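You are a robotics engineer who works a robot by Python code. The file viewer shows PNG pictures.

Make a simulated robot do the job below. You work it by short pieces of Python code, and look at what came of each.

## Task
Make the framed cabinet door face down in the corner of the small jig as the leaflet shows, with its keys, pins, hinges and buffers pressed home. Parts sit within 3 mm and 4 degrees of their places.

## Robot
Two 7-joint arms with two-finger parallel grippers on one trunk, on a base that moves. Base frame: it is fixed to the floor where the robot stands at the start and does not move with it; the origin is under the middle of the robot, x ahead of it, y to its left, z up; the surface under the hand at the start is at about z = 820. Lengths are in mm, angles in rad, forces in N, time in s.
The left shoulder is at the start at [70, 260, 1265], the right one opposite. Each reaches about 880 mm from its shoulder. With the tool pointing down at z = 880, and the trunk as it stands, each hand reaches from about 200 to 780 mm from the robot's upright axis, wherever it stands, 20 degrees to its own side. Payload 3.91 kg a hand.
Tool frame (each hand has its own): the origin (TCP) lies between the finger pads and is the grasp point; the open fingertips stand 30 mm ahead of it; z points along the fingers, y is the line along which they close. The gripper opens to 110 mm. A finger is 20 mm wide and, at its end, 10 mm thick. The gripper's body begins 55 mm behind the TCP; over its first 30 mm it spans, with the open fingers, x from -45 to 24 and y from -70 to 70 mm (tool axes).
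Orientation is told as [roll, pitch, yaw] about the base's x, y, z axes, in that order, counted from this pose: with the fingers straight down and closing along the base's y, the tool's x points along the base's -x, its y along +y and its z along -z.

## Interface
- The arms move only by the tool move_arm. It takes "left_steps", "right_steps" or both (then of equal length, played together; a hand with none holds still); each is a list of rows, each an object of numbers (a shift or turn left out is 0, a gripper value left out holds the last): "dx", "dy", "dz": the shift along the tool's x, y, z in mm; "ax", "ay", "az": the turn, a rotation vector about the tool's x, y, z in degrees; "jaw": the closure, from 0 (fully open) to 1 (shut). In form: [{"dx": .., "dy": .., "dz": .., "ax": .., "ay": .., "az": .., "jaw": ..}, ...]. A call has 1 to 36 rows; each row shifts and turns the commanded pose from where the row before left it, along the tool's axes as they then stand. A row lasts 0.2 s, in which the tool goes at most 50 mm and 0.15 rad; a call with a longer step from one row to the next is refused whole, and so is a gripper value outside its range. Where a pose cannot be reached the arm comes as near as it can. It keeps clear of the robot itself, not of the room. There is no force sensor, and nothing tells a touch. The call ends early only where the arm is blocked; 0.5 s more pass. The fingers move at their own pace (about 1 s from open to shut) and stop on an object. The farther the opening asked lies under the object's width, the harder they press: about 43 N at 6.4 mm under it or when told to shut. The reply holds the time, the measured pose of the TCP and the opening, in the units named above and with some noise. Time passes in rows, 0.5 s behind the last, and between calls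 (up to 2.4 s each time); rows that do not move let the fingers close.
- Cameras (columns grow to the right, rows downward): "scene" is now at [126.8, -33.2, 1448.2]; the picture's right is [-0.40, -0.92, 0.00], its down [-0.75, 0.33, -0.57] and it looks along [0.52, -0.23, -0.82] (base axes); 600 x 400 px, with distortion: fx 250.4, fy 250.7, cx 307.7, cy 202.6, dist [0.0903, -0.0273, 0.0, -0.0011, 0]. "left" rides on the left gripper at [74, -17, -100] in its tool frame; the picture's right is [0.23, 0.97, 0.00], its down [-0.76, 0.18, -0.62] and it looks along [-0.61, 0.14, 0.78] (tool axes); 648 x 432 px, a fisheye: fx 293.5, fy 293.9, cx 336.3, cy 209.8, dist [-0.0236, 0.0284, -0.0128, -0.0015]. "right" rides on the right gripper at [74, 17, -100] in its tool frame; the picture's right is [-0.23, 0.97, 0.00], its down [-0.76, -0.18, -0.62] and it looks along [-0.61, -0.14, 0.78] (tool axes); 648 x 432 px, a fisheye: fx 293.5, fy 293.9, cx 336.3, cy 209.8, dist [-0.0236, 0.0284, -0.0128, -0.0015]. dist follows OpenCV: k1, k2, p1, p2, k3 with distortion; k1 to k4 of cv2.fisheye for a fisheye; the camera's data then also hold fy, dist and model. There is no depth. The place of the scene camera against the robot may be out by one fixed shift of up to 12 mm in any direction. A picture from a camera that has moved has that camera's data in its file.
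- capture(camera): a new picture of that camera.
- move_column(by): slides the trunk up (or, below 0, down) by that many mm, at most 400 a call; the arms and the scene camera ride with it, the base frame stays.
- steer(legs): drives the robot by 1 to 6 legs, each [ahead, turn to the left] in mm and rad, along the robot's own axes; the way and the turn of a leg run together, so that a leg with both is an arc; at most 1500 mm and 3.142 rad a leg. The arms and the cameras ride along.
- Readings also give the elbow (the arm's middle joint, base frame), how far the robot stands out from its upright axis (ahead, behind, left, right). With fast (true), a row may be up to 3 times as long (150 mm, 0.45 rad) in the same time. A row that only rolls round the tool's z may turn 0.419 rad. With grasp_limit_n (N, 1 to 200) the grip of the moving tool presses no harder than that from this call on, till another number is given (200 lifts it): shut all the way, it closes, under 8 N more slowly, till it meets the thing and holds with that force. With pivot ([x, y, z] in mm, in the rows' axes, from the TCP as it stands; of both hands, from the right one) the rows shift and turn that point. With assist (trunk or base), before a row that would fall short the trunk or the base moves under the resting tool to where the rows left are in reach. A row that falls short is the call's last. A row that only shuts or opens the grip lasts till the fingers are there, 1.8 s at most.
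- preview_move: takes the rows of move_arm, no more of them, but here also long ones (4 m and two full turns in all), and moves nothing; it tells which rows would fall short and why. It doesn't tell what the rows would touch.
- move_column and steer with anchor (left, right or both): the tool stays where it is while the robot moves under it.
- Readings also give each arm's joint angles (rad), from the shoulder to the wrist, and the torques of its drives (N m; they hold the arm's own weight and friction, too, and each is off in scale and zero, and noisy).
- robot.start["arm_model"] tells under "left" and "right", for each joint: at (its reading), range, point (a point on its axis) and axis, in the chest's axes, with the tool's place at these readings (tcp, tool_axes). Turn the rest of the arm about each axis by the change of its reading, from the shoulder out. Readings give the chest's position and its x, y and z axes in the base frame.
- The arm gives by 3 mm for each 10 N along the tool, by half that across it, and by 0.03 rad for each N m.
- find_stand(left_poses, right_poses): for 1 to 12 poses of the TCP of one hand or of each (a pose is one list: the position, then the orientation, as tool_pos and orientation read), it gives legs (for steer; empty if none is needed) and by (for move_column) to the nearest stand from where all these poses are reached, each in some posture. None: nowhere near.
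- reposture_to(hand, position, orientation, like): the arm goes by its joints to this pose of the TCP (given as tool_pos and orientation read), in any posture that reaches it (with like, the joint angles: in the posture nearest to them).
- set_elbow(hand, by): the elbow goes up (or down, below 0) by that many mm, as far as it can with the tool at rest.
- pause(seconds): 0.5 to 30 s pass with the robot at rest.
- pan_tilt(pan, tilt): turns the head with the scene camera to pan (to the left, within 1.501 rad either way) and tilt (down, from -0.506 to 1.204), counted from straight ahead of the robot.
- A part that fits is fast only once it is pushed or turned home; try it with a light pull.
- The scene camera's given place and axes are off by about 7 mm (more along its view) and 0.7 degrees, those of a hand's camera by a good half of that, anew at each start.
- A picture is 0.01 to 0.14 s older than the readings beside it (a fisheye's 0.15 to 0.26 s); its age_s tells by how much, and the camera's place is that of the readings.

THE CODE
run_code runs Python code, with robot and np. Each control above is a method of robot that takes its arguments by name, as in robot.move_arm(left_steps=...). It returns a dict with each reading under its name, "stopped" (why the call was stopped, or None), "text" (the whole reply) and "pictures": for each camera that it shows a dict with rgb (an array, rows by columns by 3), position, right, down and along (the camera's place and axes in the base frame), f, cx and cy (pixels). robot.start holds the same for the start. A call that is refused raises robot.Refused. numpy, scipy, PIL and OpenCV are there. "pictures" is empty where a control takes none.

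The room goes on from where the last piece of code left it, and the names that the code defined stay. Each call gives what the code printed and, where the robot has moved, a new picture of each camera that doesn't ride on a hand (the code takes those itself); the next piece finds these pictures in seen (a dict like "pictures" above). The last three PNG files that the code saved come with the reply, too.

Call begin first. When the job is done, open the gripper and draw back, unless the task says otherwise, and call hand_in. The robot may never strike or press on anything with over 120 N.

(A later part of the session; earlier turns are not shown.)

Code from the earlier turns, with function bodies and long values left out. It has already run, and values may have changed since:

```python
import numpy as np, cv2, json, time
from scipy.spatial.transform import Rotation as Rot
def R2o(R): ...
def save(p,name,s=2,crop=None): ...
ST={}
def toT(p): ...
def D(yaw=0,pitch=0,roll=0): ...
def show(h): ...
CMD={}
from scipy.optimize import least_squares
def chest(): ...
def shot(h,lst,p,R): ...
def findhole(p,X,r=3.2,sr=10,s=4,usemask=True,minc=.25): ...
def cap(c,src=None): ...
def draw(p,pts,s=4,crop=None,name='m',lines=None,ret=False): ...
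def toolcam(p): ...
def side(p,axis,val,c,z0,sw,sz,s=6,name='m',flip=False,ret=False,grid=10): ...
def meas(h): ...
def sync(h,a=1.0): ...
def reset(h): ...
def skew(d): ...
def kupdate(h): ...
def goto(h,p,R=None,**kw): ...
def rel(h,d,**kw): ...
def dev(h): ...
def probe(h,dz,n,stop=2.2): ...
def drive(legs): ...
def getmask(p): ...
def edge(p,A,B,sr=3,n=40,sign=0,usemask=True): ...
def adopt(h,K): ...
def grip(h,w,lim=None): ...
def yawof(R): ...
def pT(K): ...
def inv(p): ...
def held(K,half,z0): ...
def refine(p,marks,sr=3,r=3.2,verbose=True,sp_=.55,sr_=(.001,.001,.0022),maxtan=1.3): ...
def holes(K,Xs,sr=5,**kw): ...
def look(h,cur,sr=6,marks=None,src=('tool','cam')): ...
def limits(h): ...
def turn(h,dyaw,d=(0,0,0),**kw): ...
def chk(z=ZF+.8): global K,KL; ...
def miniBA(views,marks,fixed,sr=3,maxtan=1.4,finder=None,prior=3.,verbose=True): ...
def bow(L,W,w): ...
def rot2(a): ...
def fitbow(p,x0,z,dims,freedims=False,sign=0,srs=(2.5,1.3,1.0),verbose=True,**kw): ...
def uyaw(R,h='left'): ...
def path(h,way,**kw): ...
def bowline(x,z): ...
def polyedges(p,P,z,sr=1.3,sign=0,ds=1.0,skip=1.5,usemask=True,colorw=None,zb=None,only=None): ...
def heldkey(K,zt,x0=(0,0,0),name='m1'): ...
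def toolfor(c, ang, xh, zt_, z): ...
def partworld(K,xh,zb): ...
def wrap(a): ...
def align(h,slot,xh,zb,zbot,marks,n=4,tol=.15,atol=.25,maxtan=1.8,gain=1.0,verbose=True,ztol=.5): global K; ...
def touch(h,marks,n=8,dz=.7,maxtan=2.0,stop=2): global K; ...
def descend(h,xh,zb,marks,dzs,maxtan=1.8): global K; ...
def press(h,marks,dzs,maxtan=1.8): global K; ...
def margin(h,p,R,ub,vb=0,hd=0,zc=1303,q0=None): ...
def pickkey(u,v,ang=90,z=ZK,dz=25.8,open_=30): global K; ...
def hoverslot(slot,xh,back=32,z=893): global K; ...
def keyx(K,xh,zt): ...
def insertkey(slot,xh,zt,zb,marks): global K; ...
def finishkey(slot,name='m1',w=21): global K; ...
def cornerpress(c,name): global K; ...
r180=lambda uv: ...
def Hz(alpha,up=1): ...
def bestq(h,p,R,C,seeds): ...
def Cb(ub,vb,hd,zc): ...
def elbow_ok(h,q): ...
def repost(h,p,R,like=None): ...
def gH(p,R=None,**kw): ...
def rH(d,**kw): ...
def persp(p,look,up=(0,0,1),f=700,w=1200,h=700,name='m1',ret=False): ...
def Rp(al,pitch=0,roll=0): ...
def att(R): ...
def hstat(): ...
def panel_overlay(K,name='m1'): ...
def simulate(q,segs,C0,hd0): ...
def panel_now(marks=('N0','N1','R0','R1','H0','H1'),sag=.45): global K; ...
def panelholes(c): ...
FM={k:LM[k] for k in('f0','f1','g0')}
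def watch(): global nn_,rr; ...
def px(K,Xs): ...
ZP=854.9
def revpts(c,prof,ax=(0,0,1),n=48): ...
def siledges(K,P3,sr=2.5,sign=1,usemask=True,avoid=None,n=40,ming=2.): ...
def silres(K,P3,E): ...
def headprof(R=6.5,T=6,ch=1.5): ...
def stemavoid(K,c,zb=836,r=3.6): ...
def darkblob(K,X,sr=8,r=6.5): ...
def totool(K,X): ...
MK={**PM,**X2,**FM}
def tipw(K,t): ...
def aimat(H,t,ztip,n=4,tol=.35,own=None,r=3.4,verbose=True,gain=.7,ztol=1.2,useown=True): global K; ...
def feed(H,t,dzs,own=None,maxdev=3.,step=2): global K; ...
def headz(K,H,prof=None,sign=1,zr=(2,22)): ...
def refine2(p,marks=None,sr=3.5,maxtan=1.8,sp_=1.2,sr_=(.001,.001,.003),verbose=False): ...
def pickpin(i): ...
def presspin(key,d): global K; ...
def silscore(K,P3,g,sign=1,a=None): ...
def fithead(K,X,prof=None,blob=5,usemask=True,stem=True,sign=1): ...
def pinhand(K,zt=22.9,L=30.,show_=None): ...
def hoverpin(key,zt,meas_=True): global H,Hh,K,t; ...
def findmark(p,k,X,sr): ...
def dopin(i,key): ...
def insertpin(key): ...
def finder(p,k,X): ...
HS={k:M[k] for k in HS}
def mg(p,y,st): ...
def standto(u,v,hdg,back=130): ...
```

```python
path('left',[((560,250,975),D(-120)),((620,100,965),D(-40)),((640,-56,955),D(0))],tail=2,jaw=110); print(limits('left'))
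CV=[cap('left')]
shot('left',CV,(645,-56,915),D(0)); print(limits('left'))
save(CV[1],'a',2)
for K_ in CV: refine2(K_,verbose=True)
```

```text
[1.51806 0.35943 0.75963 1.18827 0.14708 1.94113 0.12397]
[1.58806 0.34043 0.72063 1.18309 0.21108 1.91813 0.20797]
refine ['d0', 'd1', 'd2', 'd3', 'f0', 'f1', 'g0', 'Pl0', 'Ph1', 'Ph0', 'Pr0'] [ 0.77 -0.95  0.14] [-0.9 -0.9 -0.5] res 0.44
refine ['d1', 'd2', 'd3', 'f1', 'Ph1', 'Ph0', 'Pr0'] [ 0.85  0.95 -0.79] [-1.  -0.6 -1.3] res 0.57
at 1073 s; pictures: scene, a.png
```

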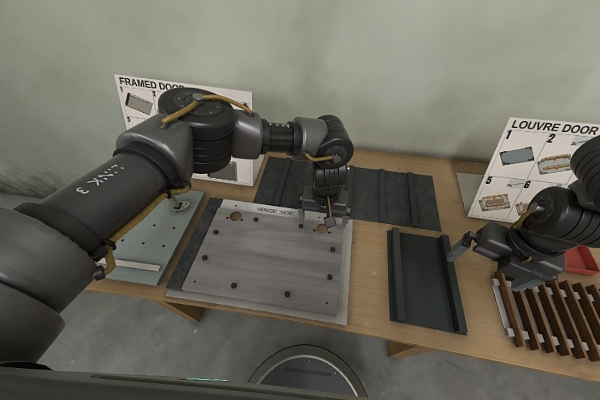

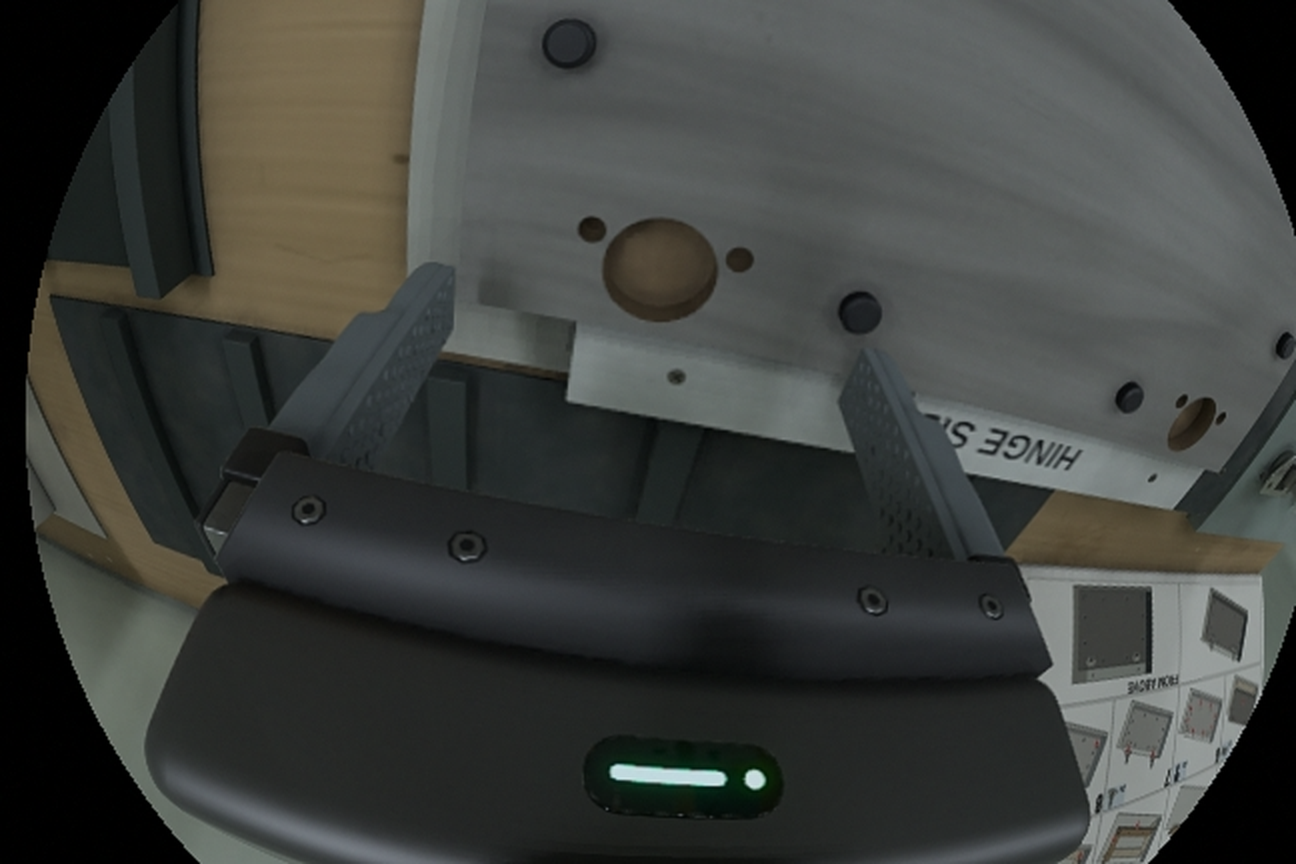

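```python
shot('left',CV,(640,80,940),D(0)); shot('left',CV,(645,214,915),D(0)); shot('left',CV,(640,214,955),D(-20)); shot('left',CV,(640,200,950),D(-150))
M,CV2=miniBA(CV,MK,list(FM),finder=finder,maxtan=1.6,prior=.6)
for k in M: print(k,(M[k]-MK[k]).round(2),end='; ')
def circfit(K,c,r,sign=1):
    c=np.array(c,float)
    for it in range(3):
        E=siledges(K,revpts(c,[(0,r)],n=200),sr=2.5,sign=sign,n=72)
        s=least_squares(lambda x:silres(K,revpts([x[0],x[1],c[2]],[(0,x[2])],n=200),E),[c[0],c[1],r],loss='cauchy',f_scale=.2); c[:2]=s.x[:2]; r=s.x[2]
    return c.round(2),round(r,2),len(E),np.abs(s.fun).mean().round(2)
print(circfit(CV2[1],(641.4,-56,ZP),17.5),circfit(CV2[3],(641.4,213.8,ZP),17.5),circfit(CV2[5],(641.4,213.8,ZP),17.5))
```

```text
rms 0.04 45
d0 5 [631.91 235.84 855.28]
d1 5 [631.97 190.96 855.25]
d2 4 [632.01 -33.52 855.22]
d3 4 [632.12 -78.46 855.1 ]
Pl0 3 [578.26 251.   861.74]
Ph1 5 [638.62   8.77 861.75]
Ph0 6 [638.52 148.41 861.86]
Pr0 3 [578.58 -93.66 861.55]
d0 [ 0.06 -0.37  0.38]; d1 [ 0.1  -0.32  0.35]; d2 [ 0.02 -0.07  0.32]; d3 [ 0.06 -0.04  0.2 ]; Pl0 [ 0.3  -0.25  0.84]; Ph1 [ 0.13 -0.26  0.85]; Ph0 [ 0.13 -0.58  0.96]; Pr0 [ 0.47 -0.22  0.65]; (array([641.64, -55.96, 854.9 ]), np.float64(17.58), 72, np.float64(0.09)) (array([641.62, 213.44, 854.9 ]), np.float64(17.57), 72, np.float64(0.1)) (array([641.33, 213.34, 854.9 ]), np.float64(17.55), 72, np.float64(0.09))
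at 1083 s; pictures: scene
```

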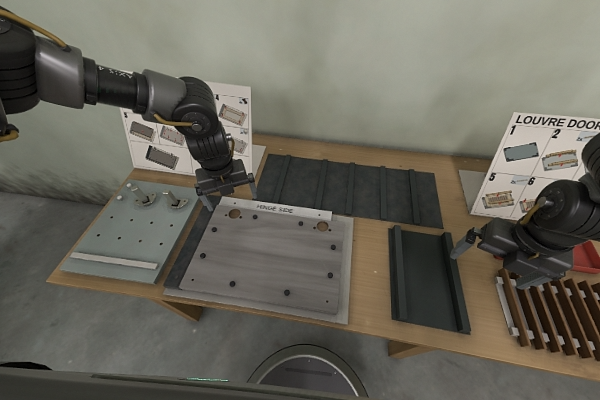

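```python
MK.update(M); ZH=855.2
def screws(K,S,sr=4,usemask=False):
    # S: two screw points; returns both with the height set by their 45 mm spacing
    f=[findhole(K,X,r=3.3,sr=sr,minc=.1,usemask=usemask) for X in S]
    if any(a is None for a in f): return None
    P=np.array([a[1] for a in f]); k=45/np.linalg.norm(P[0]-P[1]); Q_=K['position']+(P-K['position'])*k
    return P,Q_,[round(a[2],2) for a in f]
def hingepose(P):
    m=P.mean(0); d=P[0]-P[1]; a=np.arctan2(d[1],d[0])-np.pi/2; w=np.array([np.cos(a),np.sin(a),0]); return m-15*w,np.degrees(a)
SA=np.array([HS['sA0'],HS['sA1']]); SA[:,2]=848.3
c,a=hingepose(SA); print(c,a)
path('left',[((640,300,965),D(-175)),((c[0],c[1],962),D(-180+a))],jaw=46,tail=3); grip('left',46,40)
K=cap('left',('tool','cam')); pT(K); r=screws(K,SA); print(r); c,a=hingepose(r[0]); print(c,a,hingepose(r[1]))
draw(K,list(r[0])+[np.r_[c[:2],911]],4,(220,50,450,260),'a')
```

```text
[648.88137025 402.45733653 848.3       ] 1.8867572265167234
left width 46.1
T [648.89 403.92 962.81] [   0.19   -0.01 -178.08]
(array([[662.40799747, 425.03593529, 848.30001016],
       [663.58697682, 381.14943249, 848.30001932]]), array([[660.81311011, 425.15967925, 842.81935811],
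       [662.02156678, 380.17590848, 842.8193675 ]]), [np.float32(3.78), np.float32(3.42)])
[648.00289689 402.689865   848.30001474] 1.5388398141140203 (array([646.42274819, 402.26497498, 842.8193628 ]), np.float64(1.5388398141138804))
at 1086 s; pictures: scene, a.png
```

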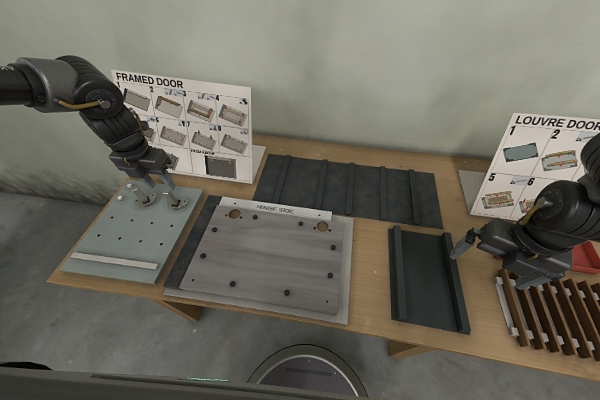

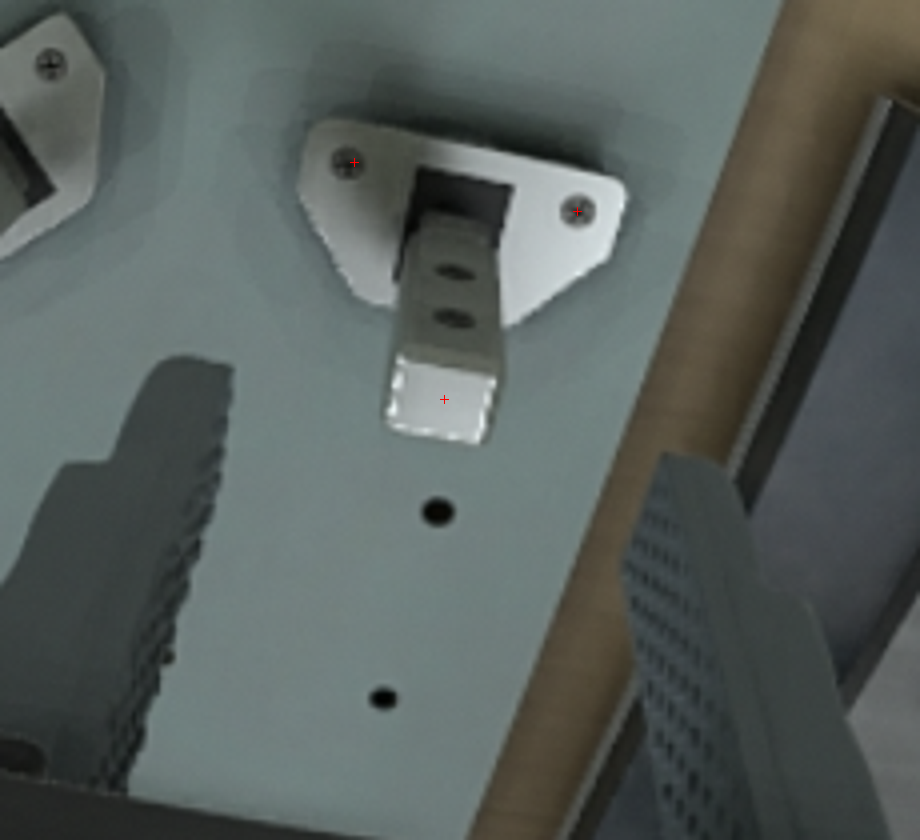

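```python
def circ(K,c,r,sr=3,sign=1,usemask=False,rfix=False):
    c=np.array(c,float); g=np.log(K['rgb'].astype(np.float32).mean(2)+5); P0=revpts(c,[(0,r)],n=32); G=[(a,b) for a in np.arange(-sr,sr+.01,.4) for b in np.arange(-sr,sr+.01,.4)]
    c[:2]+=G[int(np.argmax([silscore(K,P0+[a,b,0],g,sign) for a,b in G]))]
    for it in range(3):
        E=siledges(K,revpts(c,[(0,r)],n=96),sr=1.6,sign=sign,n=36,usemask=usemask,ming=.7)
        if len(E)<14: return None
        s=least_squares(lambda x:np.r_[silres(K,revpts([x[0],x[1],c[2]],[(0,x[2])],n=96),E),(x[2]-r)*(30 if rfix else .5)],[c[0],c[1],r],loss='cauchy',f_scale=.15); c[:2]=s.x[:2]; rr=s.x[2]
    return c,round(rr,2),len(E),np.abs(s.fun).mean().round(2)
def screws(K,S,sr=3,r=3.3):
    f=[circ(K,X,r,sr) for X in S]
    if any(a is None for a in f): return None
    P=np.array([a[0] for a in f]); k=45/np.linalg.norm(P[0]-P[1]); Q_=K['position']+(P-K['position'])*k
    return P,Q_,[a[1:] for a in f]
r=screws(K,SA); print(r); c,a=hingepose(r[0]); print(c,a)
e=c[:2]-K['T'][0][:2]; print(e)
turn('left',a-1.92,[e[0],e[1],-40],step=15,tail=2)
K=cap('left',('tool','cam')); pT(K); r=screws(K,r[0]); print(r); c,a=hingepose(r[0]); print(c,a)
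draw(K,list(r[0])+[np.r_[c[:2],911]],4,(220,50,450,260),'a')
```

```text
(array([[661.85087702, 426.28468145, 848.3       ],
       [663.56288223, 381.07756862, 848.3       ]]), array([[662.19155612, 426.25186631, 849.46056955],
       [663.89449721, 381.28410017, 849.46056955]]), [(np.float64(3.35), 36, np.float64(0.15)), (np.float64(3.38), 36, np.float64(0.09))])
[647.71762425 403.11347801 848.3       ] 2.168769803129519
[-1.16869848 -0.80238356]
T [646.09 403.78 921.11] [   0.19   -0.04 -178.09]
(array([[661.25923427, 426.42844109, 848.3       ],
       [662.91280633, 381.2151475 , 848.3       ]]), array([[661.59406873, 426.39350777, 849.25513078],
       [663.23874052, 381.42357276, 849.25513078]]), [(np.float64(3.37), 36, np.float64(0.19)), (np.float64(3.32), 36, np.float64(0.08))])
[647.09604196 403.27357037 848.3       ] 2.094527638027637
at 1087 s; pictures: scene, a.png
```

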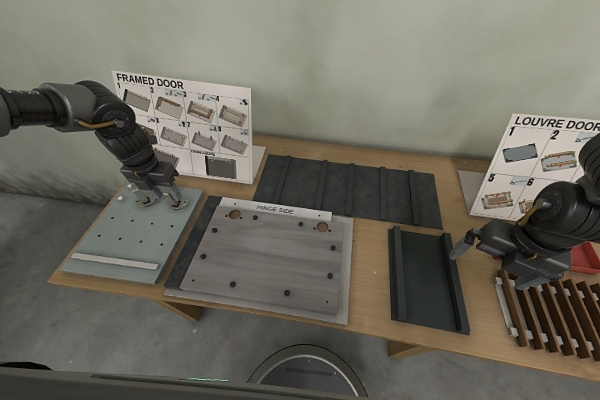

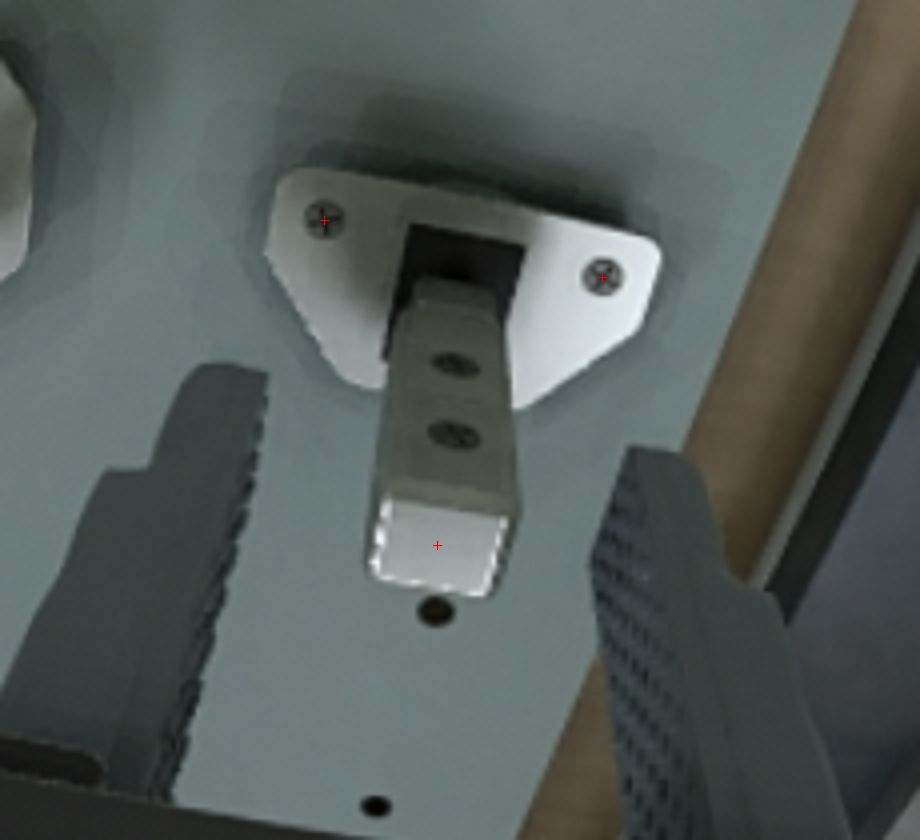

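```python
SA=r[1].copy(); c,a=hingepose(SA); e=np.r_[c[:2],887.3]-K['T'][0]
turn('left',.15,e,step=10,tail=2)
K=cap('left',('tool','cam')); pT(K); r=screws(K,SA); print(r,[totool(K,X).round(2) for X in r[1]])
grip('left',0,40)
K=cap('left',('tool','cam')); pT(K); r=screws(K,r[1]); print(r); SH=np.array([totool(K,X) for X in r[1]]); print(SH.round(2))
draw(K,list(r[0]),4,(220,50,450,260),'a')
```

```text
T [648.6  403.01 888.22] [   0.23   -0.03 -177.57]
(array([[662.23001505, 425.85604482, 849.25513078],
       [663.93589711, 381.09267027, 849.25513078]]), array([[661.94029898, 425.88303605, 848.60068642],
       [663.65395467, 380.91567695, 848.60068642]]), [(np.float64(3.34), 34, np.float64(0.21)), (np.float64(3.31), 36, np.float64(0.11))]) [array([ 14.32, -22.45,  39.52]), array([14.13, 22.55, 39.7 ])]
left width 16.4
T [648.93 403.82 887.13] [   0.17   -0.05 -177.6 ]
(array([[662.28754373, 426.62759711, 848.60068642],
       [663.84017743, 381.85047841, 848.60068642]]), array([[662.00805854, 426.6539185 , 847.97449765],
       [663.56748339, 381.68094668, 847.97449765]]), [(np.float64(3.36), 36, np.float64(0.19)), (np.float64(3.3), 36, np.float64(0.1))])
[[ 14.06 -22.38  39.07]
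 [ 13.74  22.61  39.21]]
at 1090 s; pictures: scene, a.png
```

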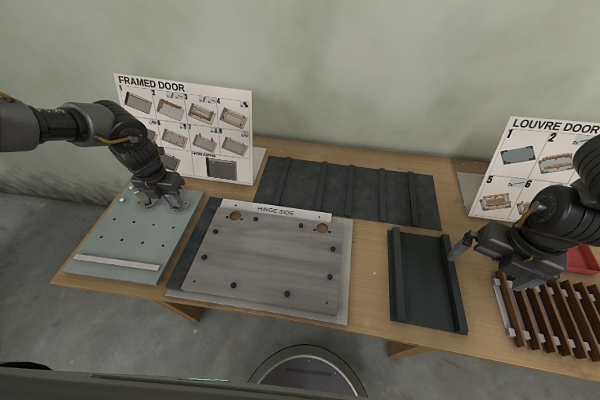

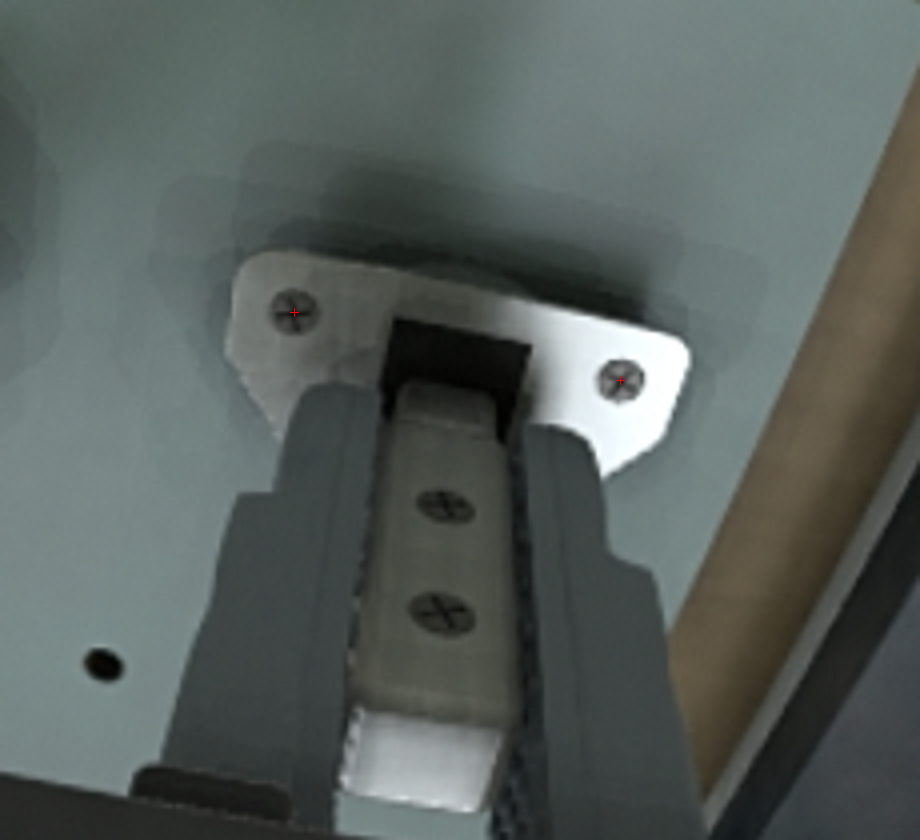

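```python
p=CMD['left'][0]
path('left',[((p[0],p[1],900),None,6),((p[0],p[1],955),None,20)],tail=1)
def inhand(K,S):
    T=toolcam(K); f=[]
    for X in S:
        f.append(circ(T,X,3.3,2.4))
    P=np.array([a[0] for a in f]); k=45/np.linalg.norm(P[0]-P[1]); return T['position']+(P-T['position'])*k,P,[a[1:] for a in f]
K=cap('left'); print(inhand(K,SH))
way=[((590,270,960),D(-140)),((610,120,955),D(-50)),((646,-56,945),D(0))]
path('left',way,dry=True)
```

```text
(array([[ 14.07634797, -22.34866777,  39.01581257],
       [ 13.76624959,  22.65005897,  39.15157372]]), array([[ 14.05096663, -22.35230129,  39.07307764],
       [ 13.74074472,  22.66434967,  39.20889287]]), [(np.float64(3.37), 36, np.float64(0.19)), (np.float64(3.31), 36, np.float64(0.11))])
26 every row is in reach
at 1091 s; pictures: scene
```

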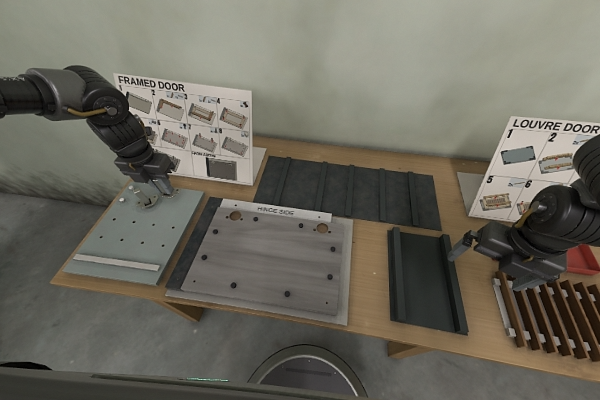

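```python
path('left',way,tail=2); print(limits('left'))
def hmarks(K,ex=()):
    q=dict(K); return refine2(K,{k:v for k,v in MK.items() if k not in ex},verbose=True)
K=hmarks(cap('left',('tool','cam')),('d2','d3','f1')); pT(K); r=inhand(K,SH); print(r[0].round(2),r[2])
W=np.array([tipw(K,X) for X in r[0]]); print(W.round(2),MK['d3'],MK['d2'])
draw(K,list(W)+[MK['d2'],MK['d3']],4,(200,30,470,260),'a')
```

```text
OFF [-2.7  2.2  1. ] 0.2
[1.52706 0.36143 0.76763 1.20727 0.14108 1.93713 0.14797]
refine ['d0', 'd1', 'f0', 'Pl0', 'Ph1', 'Ph0', 'Pr0'] [ 0.31 -0.84 -0.15] [ 0.3 -0.1  0.5] res 0.15
T [643.89 -53.4  946.72] [ 0.05 -0.07 -0.12]
[[ 13.64 -22.32  39.46]
 [ 13.36  22.68  39.6 ]] [(np.float64(3.27), 36, np.float64(0.34)), (np.float64(3.24), 36, np.float64(0.21))]
[[630.25 -75.65 907.22]
 [630.63 -30.65 907.13]] [632.11884202 -78.45878724 855.09797751] [632.01466897 -33.51655908 855.21737196]
at 1097 s; pictures: scene, a.png
```

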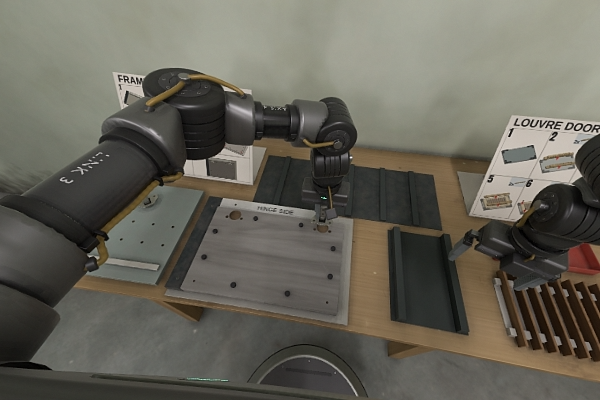

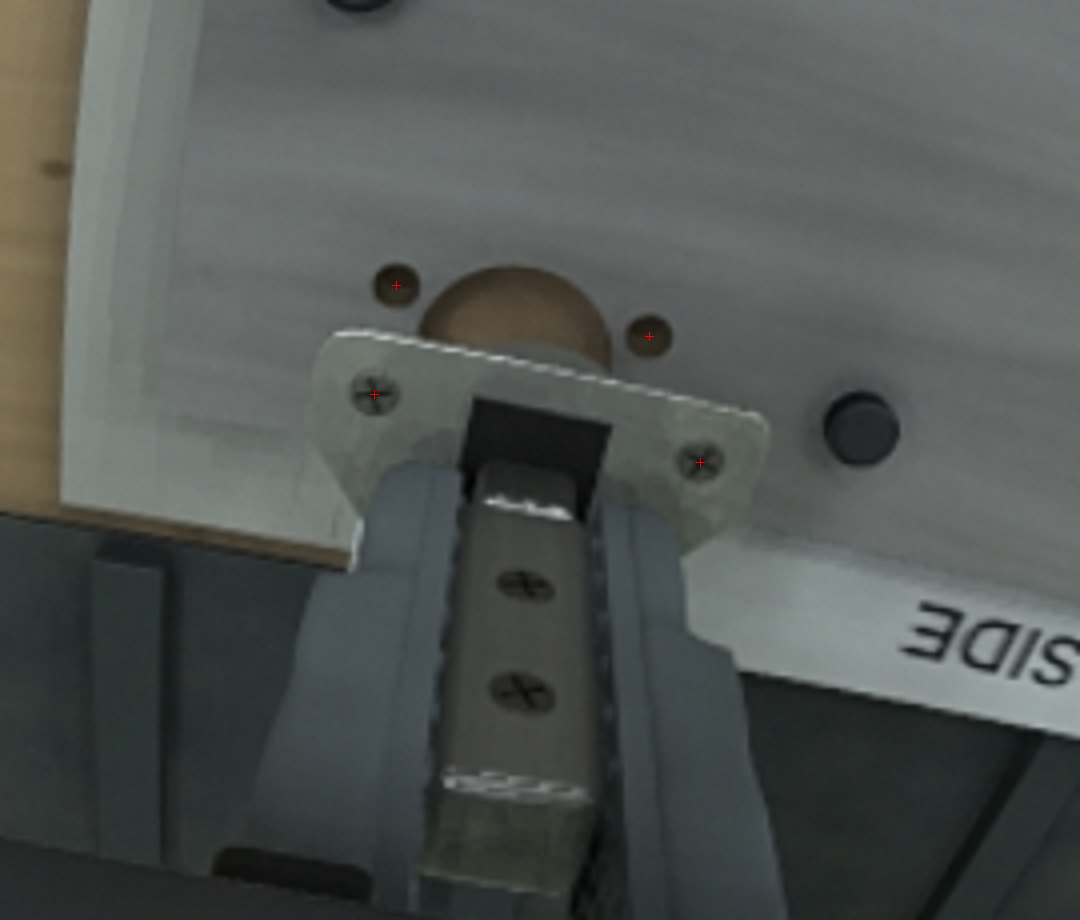

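```python
SHt=np.array([[13.85,-22.34,39.3],[13.55,22.66,39.4]])
def hstate(keys,own=True):
    global K
    ex=() if own else keys+(('f1',) if keys[0]=='d3' else ('f0',))
    K=refine2(cap('left',('tool','cam')),{k:v for k,v in MK.items() if k not in ex},sp_=1.5)
    W=np.array([tipw(K,X) for X in SHt]); Hs=np.array([MK[k] for k in keys]); dw=W[1]-W[0]; dh=Hs[1]-Hs[0]
    ea=wrap(np.degrees(np.arctan2(dh[1],dh[0])-np.arctan2(dw[1],dw[0]))); e=Hs.mean(0)-W.mean(0)
    return e,ea,W
def haim(keys,h,own,n=4,tol=.3,gain=.7):
    for i in range(n+1):
        e,ea,W=hstate(keys,own); e[2]+=h
        print(' marks',K['nmarks'],'err',e.round(2),round(ea,2),'tilt',np.degrees(R2o(K['T'][1]))[:2].round(2))
        if (np.hypot(*e[:2])<tol and abs(ea)<.3 and abs(e[2])<1.2) or i==n: break
        if abs(e[2])<1.2: e[2]=0
        if abs(ea)<.15: ea=0
        piv=W.mean(0)-K['T'][0]; corr=Rot.from_euler('z',ea,degrees=True).apply(piv)-piv
        turn('left',ea,(e-corr)*(gain if np.linalg.norm(e)<2 else .95),tail=2,step=8)
keys=('d3','d2')
MK.pop('f1x',None); f1=MK.pop('f1')
haim(keys,42,True)
draw(K,[tipw(K,X) for X in SHt]+[MK['d2'],MK['d3']],4,(200,30,470,260),'a')
haim(keys,17.5,False)
draw(K,[tipw(K,X) for X in SHt]+[MK['d2'],MK['d3']],4,(200,30,470,260),'b')
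```

```text
marks 9 err [  1.94  -2.82 -10.17] 0.66 tilt [ 0.05 -0.07]
 marks 8 err [-1.38 -0.62  0.39] 0.18 tilt [ 0.09 -0.11]
 marks 8 err [-0.96  0.48  1.17] -0.31 tilt [ 0.14 -0.  ]
 marks 9 err [-0.   -0.28  1.63] 0.18 tilt [0.15 0.02]
 marks 9 err [-0.55  0.01  0.29] 0.19 tilt [0.14 0.09]
 marks 7 err [ -0.62   0.01 -24.21] 0.18 tilt [0.14 0.09]
 marks 4 err [ 1.13  1.49 -0.04] -0.29 tilt [0.21 0.01]
 marks 4 err [ 0.09  0.61 -0.11] -0.34 tilt [ 0.21 -0.01]
 marks 4 err [ 0.04 -0.44 -0.94] 0.16 tilt [ 0.19 -0.01]
 marks 4 err [ 0.07 -0.38 -0.88] 0.15 tilt [ 0.19 -0.  ]
at 1104 s; pictures: scene, a.png, b.png
```

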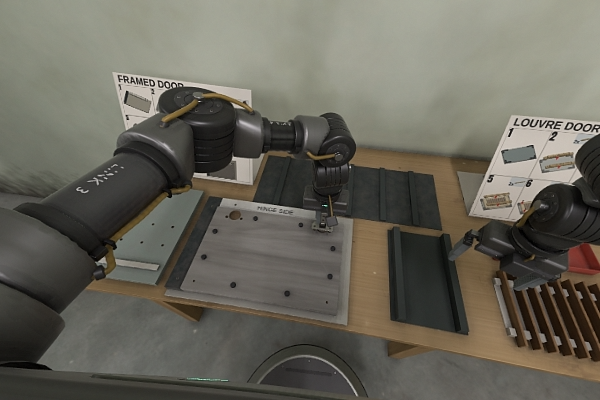

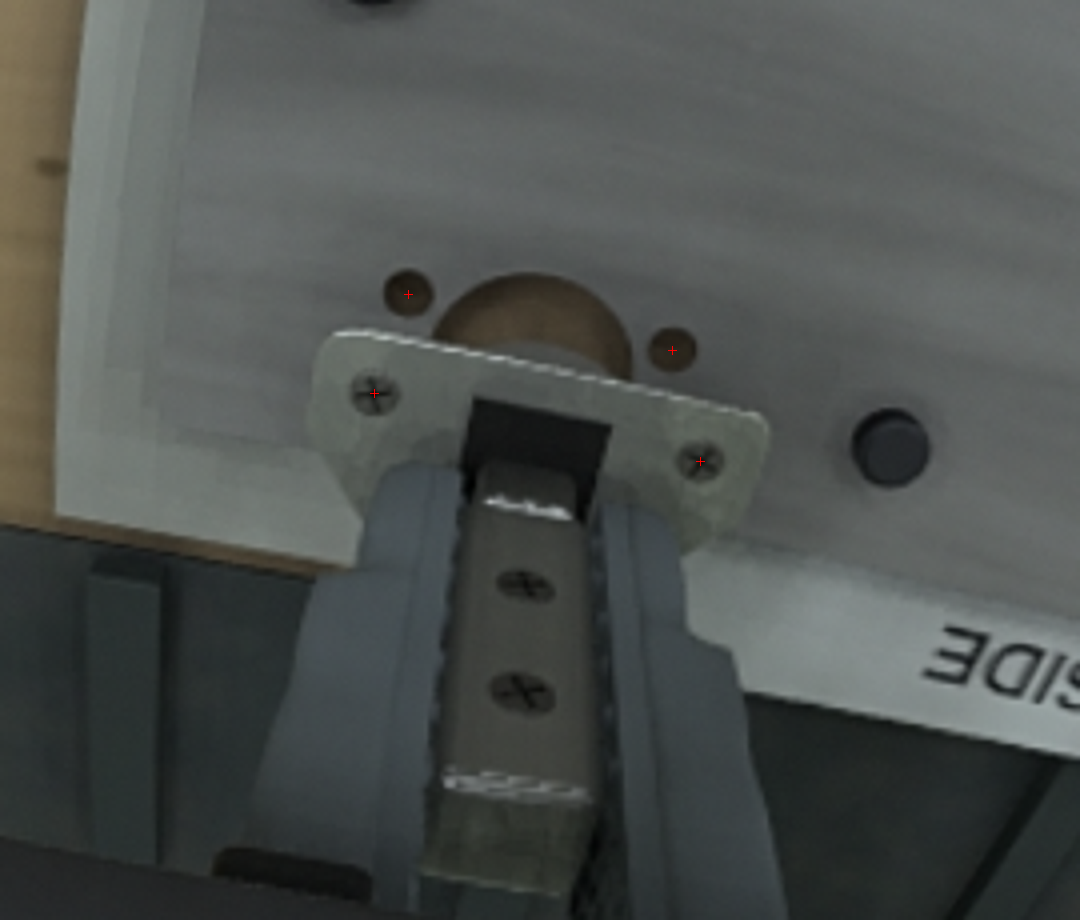

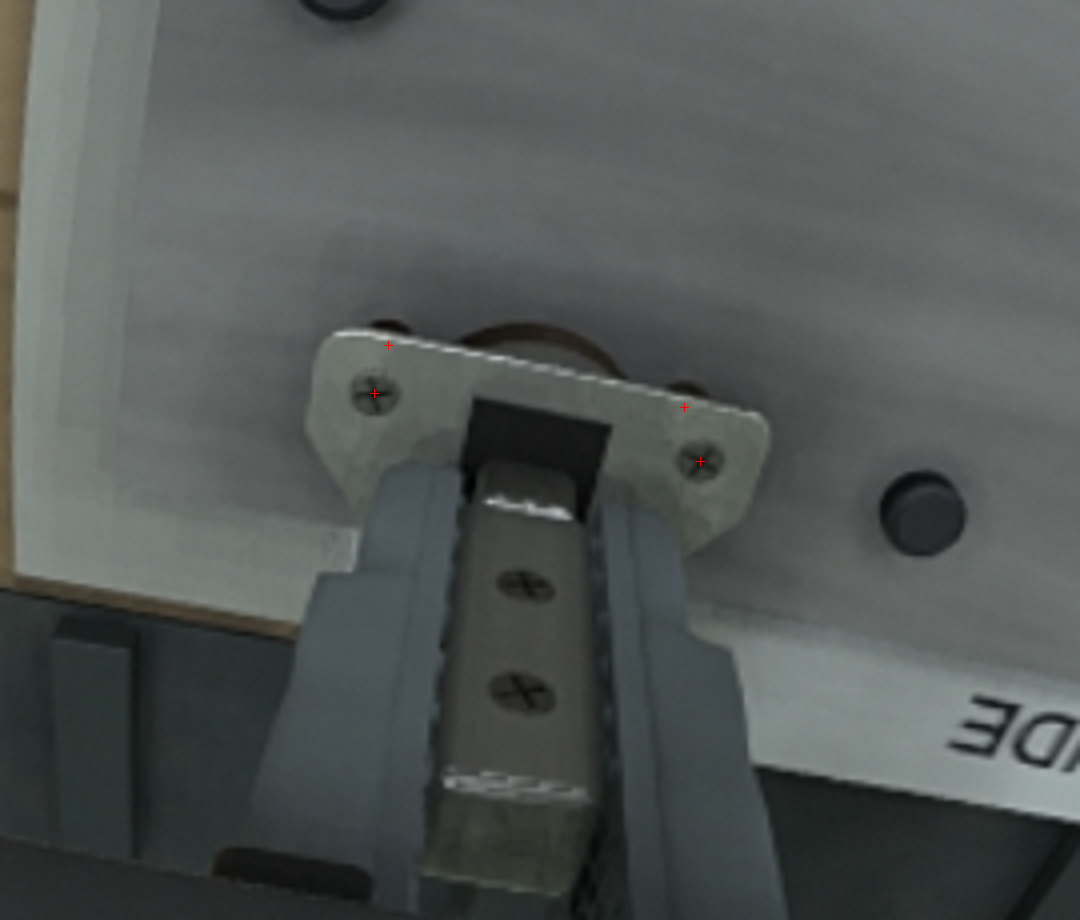

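```python
def hfeed(keys,dzs,maxdev=3.,z0=None):
    for dz in dzs:
        if dz: rel('left',[0,0,-dz],free=False,quiet=True,tail=2,step=2)
        e,ea,W=hstate(keys,False); lag=K['T'][0][2]-CMD['left'][0][2]
        if z0 is None: z0=lag
        try: ih=inhand(K,SHt)[1].mean(0)[:2].round(2)
        except Exception: ih=None
        print(' down',dz,'h',round(-e[2],2),'off',(-e[:2]).round(2),round(ea,2),'lag',round(lag-z0,2),K['nmarks'],'inhand',ih,ST['left_joint torques'][:6],ST['left_grip_width'])
        if lag-z0>maxdev: break
    return z0
z0=hfeed(keys,[0,3,2,1.5,1.5,2,2,2],2.5)
draw(K,[tipw(K,X) for X in SHt]+[MK['d2'],MK['d3']],4,(200,30,470,260),'b')
```

```text
down 0 h 18.38 off [-0.06  0.38] 0.15 lag 0.0 4 inhand [13.62  0.16] [23.51, -1.79, 7.71, 1.18, 0.0, 0.11] 16.4
 down 3 h 15.07 off [0.95 0.11] 0.21 lag -0.32 4 inhand [13.63  0.15] [23.65, -1.02, 7.8, 0.97, 0.02, 0.08] 16.4
 down 2 h 14.01 off [ 1.53 -0.02] 0.2 lag 0.62 4 inhand [13.65  0.17] [23.32, -1.5, 7.43, 1.07, 0.08, 0.07] 16.4
 down 1.5 h 12.41 off [ 1.22 -0.38] 0.19 lag 0.54 4 inhand [13.66  0.15] [23.38, -1.97, 7.39, 1.26, 0.05, 0.04] 16.4
 down 1.5 h 11.2 off [ 1.35 -0.47] 0.2 lag 0.83 4 inhand [13.67  0.14] [23.08, -1.64, 7.51, 1.08, 0.1, 0.12] 16.4
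 down 2 h 10.19 off [ 0.71 -0.15] 0.2 lag 1.78 4 inhand [13.65  0.19] [24.22, -1.93, 7.44, 0.12, 0.28, -0.24] 16.4
 down 2 h 5.88 off [ 0.73 -0.11] 0.18 lag -0.52 4 inhand [13.66  0.16] [23.3, -2.03, 7.45, 0.71, 0.32, -0.09] 16.4
 down 2 h 4.58 off [ 0.69 -0.08] 0.17 lag 0.2 3 inhand [13.65  0.18] [23.12, -2.08, 7.49, 0.66, 0.25, -0.06] 16.4
at 1109 s; pictures: scene, b.png
```

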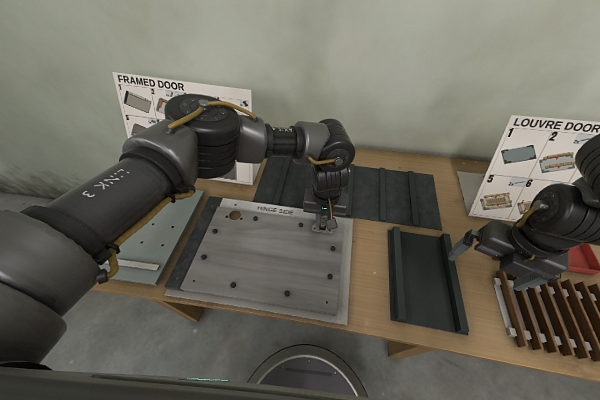

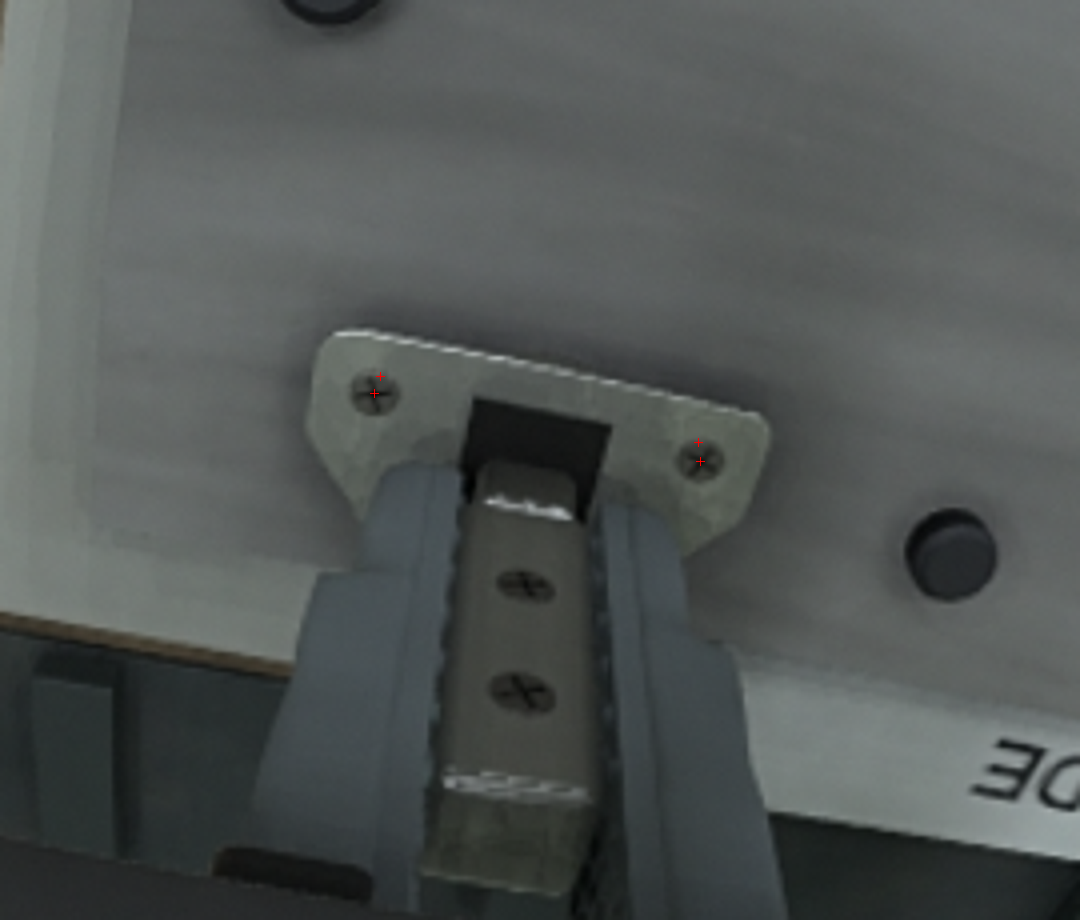

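```python
z0=hfeed(keys,[2,2,2,2,2,2],8.5,z0)
draw(K,[tipw(K,X) for X in SHt]+[MK['d2'],MK['d3']],4,(200,30,470,260),'b')
```

```text
down 2 h 2.71 off [0.57 0.34] 0.16 lag 0.32 3 inhand [13.65  0.18] [23.05, -2.09, 6.96, 0.36, 0.02, -0.14] 16.4
 down 2 h 1.04 off [0.45 0.08] 0.16 lag 0.65 3 inhand [13.67  0.13] [23.62, -1.56, 7.34, -0.33, 0.48, -0.56] 16.4
 down 2 h 1.09 off [0.44 0.09] 0.17 lag 2.7 3 inhand [13.63  0.13] [22.78, -0.35, 6.39, 0.25, 0.21, -0.67] 16.4
 down 2 h 0.98 off [0.46 0.07] 0.15 lag 4.59 3 inhand [13.7   0.11] [20.83, -0.48, 5.65, 0.06, 0.77, -0.65] 16.4
 down 2 h 1.09 off [0.44 0.08] 0.17 lag 6.7 3 inhand [13.68  0.12] [19.36, -0.68, 4.88, -0.36, 0.43, -0.53] 16.4
 down 2 h 1.06 off [0.45 0.08] 0.17 lag 8.67 3 inhand [13.7   0.11] [16.74, 0.23, 4.17, -0.06, 0.57, -0.65] 16.4
at 1113 s; pictures: scene, b.png
```

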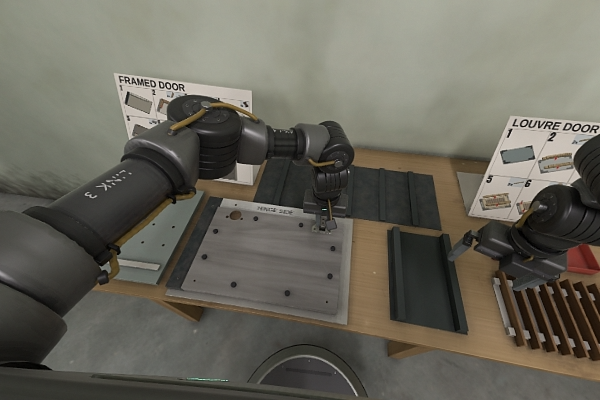

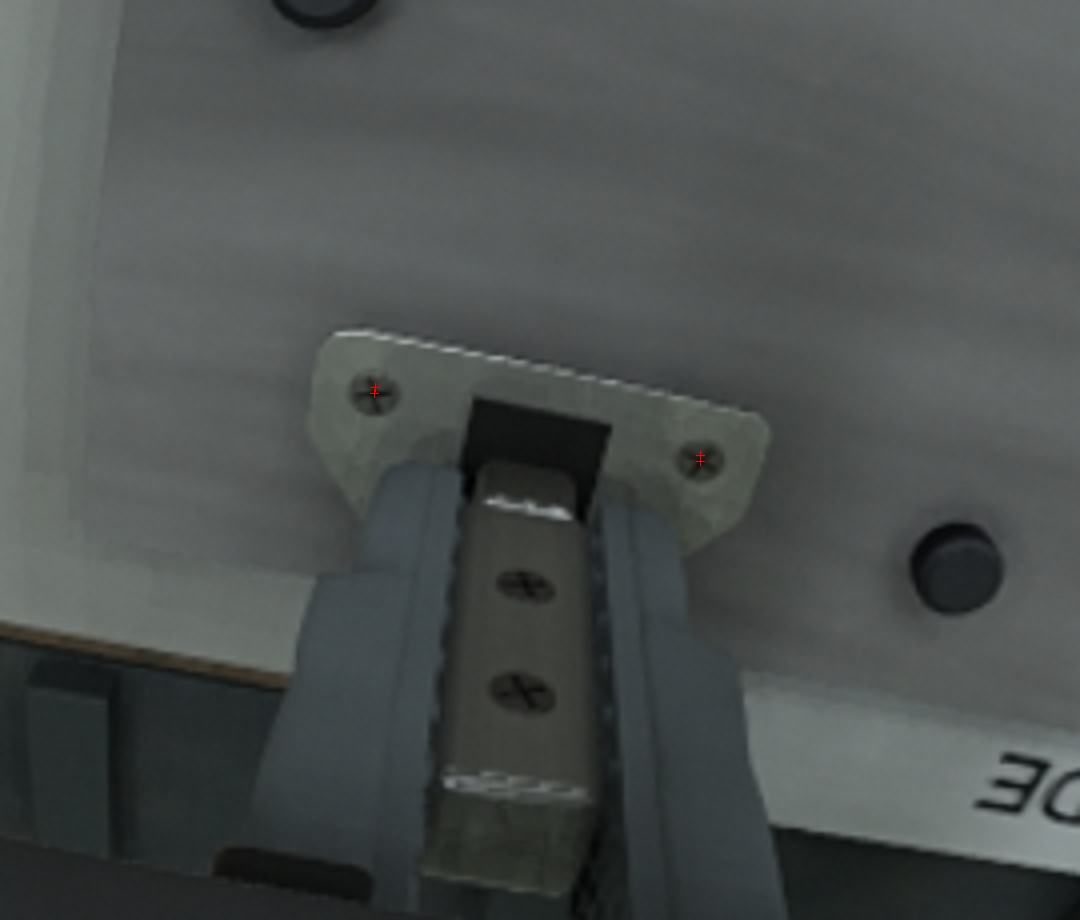

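```python
z0=hfeed(keys,[2.7],12,z0)
rel('left',[0,0,10.8],free=False,quiet=True,tail=2,step=3); z0=hfeed(keys,[0],12,z0)
grip('left',24); grip('left',0,2.5)
def hworld(keys):
    global K
    K=refine2(cap('left',('tool','cam')),{k:v for k,v in MK.items() if k not in keys+('f0',)},sp_=1.5)
    S=np.array([MK[k]+[0,0,1.5] for k in keys]); r=screws(K,S)
    print('T',K['T'][0].round(2),'screws-holes',(r[0]-S)[:,:2].round(2).tolist(),'z',(r[1][:,2]-S[:,2]+1.5).round(2),'w',ST['left_grip_width'],dev('left')[0])
hworld(keys)
for i in range(3):
    rel('left',[0,0,1.6],free=False,quiet=True,tail=2); hworld(keys)
```

```text
down 2.7 h 1.07 off [0.44 0.07] 0.17 lag 11.38 3 inhand [13.68  0.12] [14.35, -0.55, 2.69, -0.07, 0.79, -0.58] 16.4
 down 0 h 1.1 off [0.48 0.09] 0.17 lag 0.61 3 inhand [13.68  0.11] [24.6, -2.0, 7.37, -0.22, 0.63, -0.54] 16.4
left width 24.4
left width 16.9
T [646.84 -56.03 894.71] screws-holes [[0.37, -0.05], [0.31, -0.03]] z [1.38 1.38] w 16.9 [ 0.29  1.18 -1.26]
T [646.88 -56.04 894.7 ] screws-holes [[0.31, -0.04], [0.25, -0.04]] z [1.33 1.33] w 17.0 [ 0.33  1.15 -2.77]
T [647.23 -56.   896.31] screws-holes [[0.33, 0.02], [0.42, 0.01]] z [1.27 1.27] w 17.0 [ 1.24  1.47 -1.41]
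T [647.45 -55.98 898.34] screws-holes [[0.42, -0.13], [0.31, 0.06]] z [1.94 1.94] w 17.0 [ 1.68  1.61 -1.75]
at 1120 s; pictures: scene
```

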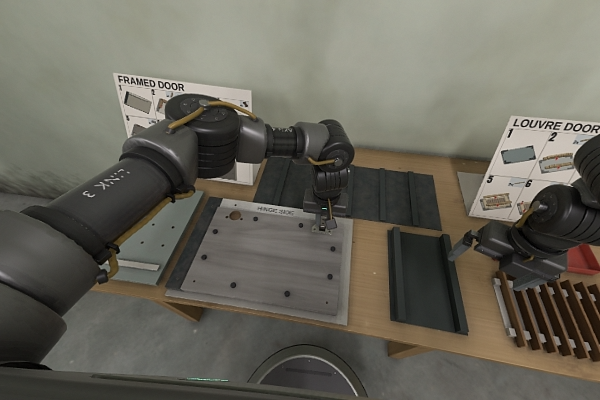

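```python
grip('left',46,40)
p=CMD['left'][0]
goto('left',(p[0],p[1],962),D(0),step=15,tail=1)
K=cap('left'); draw(K,[],4,(200,30,470,260),'b')
SB=np.array([HS['sB0'],HS['sB1']]); SB[:,2]=848.6; c,a=hingepose(SB); print(c,a)
path('left',[((615,120,968),D(-50)),((600,300,968),D(-130)),((c[0],c[1],965),D(-180+a))],tail=3)
K=cap('left',('tool','cam')); pT(K); r=screws(K,SB,4); print(r); c,a=hingepose(r[0]); print(c,a)
draw(K,list(r[0])+[np.r_[c[:2],911]],4,(220,50,450,260),'a')
```

```text
left width 46.1
[646.21959636 492.51094581 848.6       ] 40.41005347445875
T [646.85 493.65 963.77] [  -0.01    0.04 -139.39]
(array([[641.13261505, 519.10595399, 848.6       ],
       [670.07066071, 485.11185649, 848.6       ]]), array([[640.68390725, 518.82486842, 846.8416037 ],
       [669.8532783 , 484.55902839, 846.8416037 ]]), [(np.float64(3.27), 36, np.float64(0.1)), (np.float64(3.24), 36, np.float64(0.09))])
[644.1796912  492.38578156 848.6       ] 40.40664708199287
at 1129 s; pictures: scene, b.png, a.png
```

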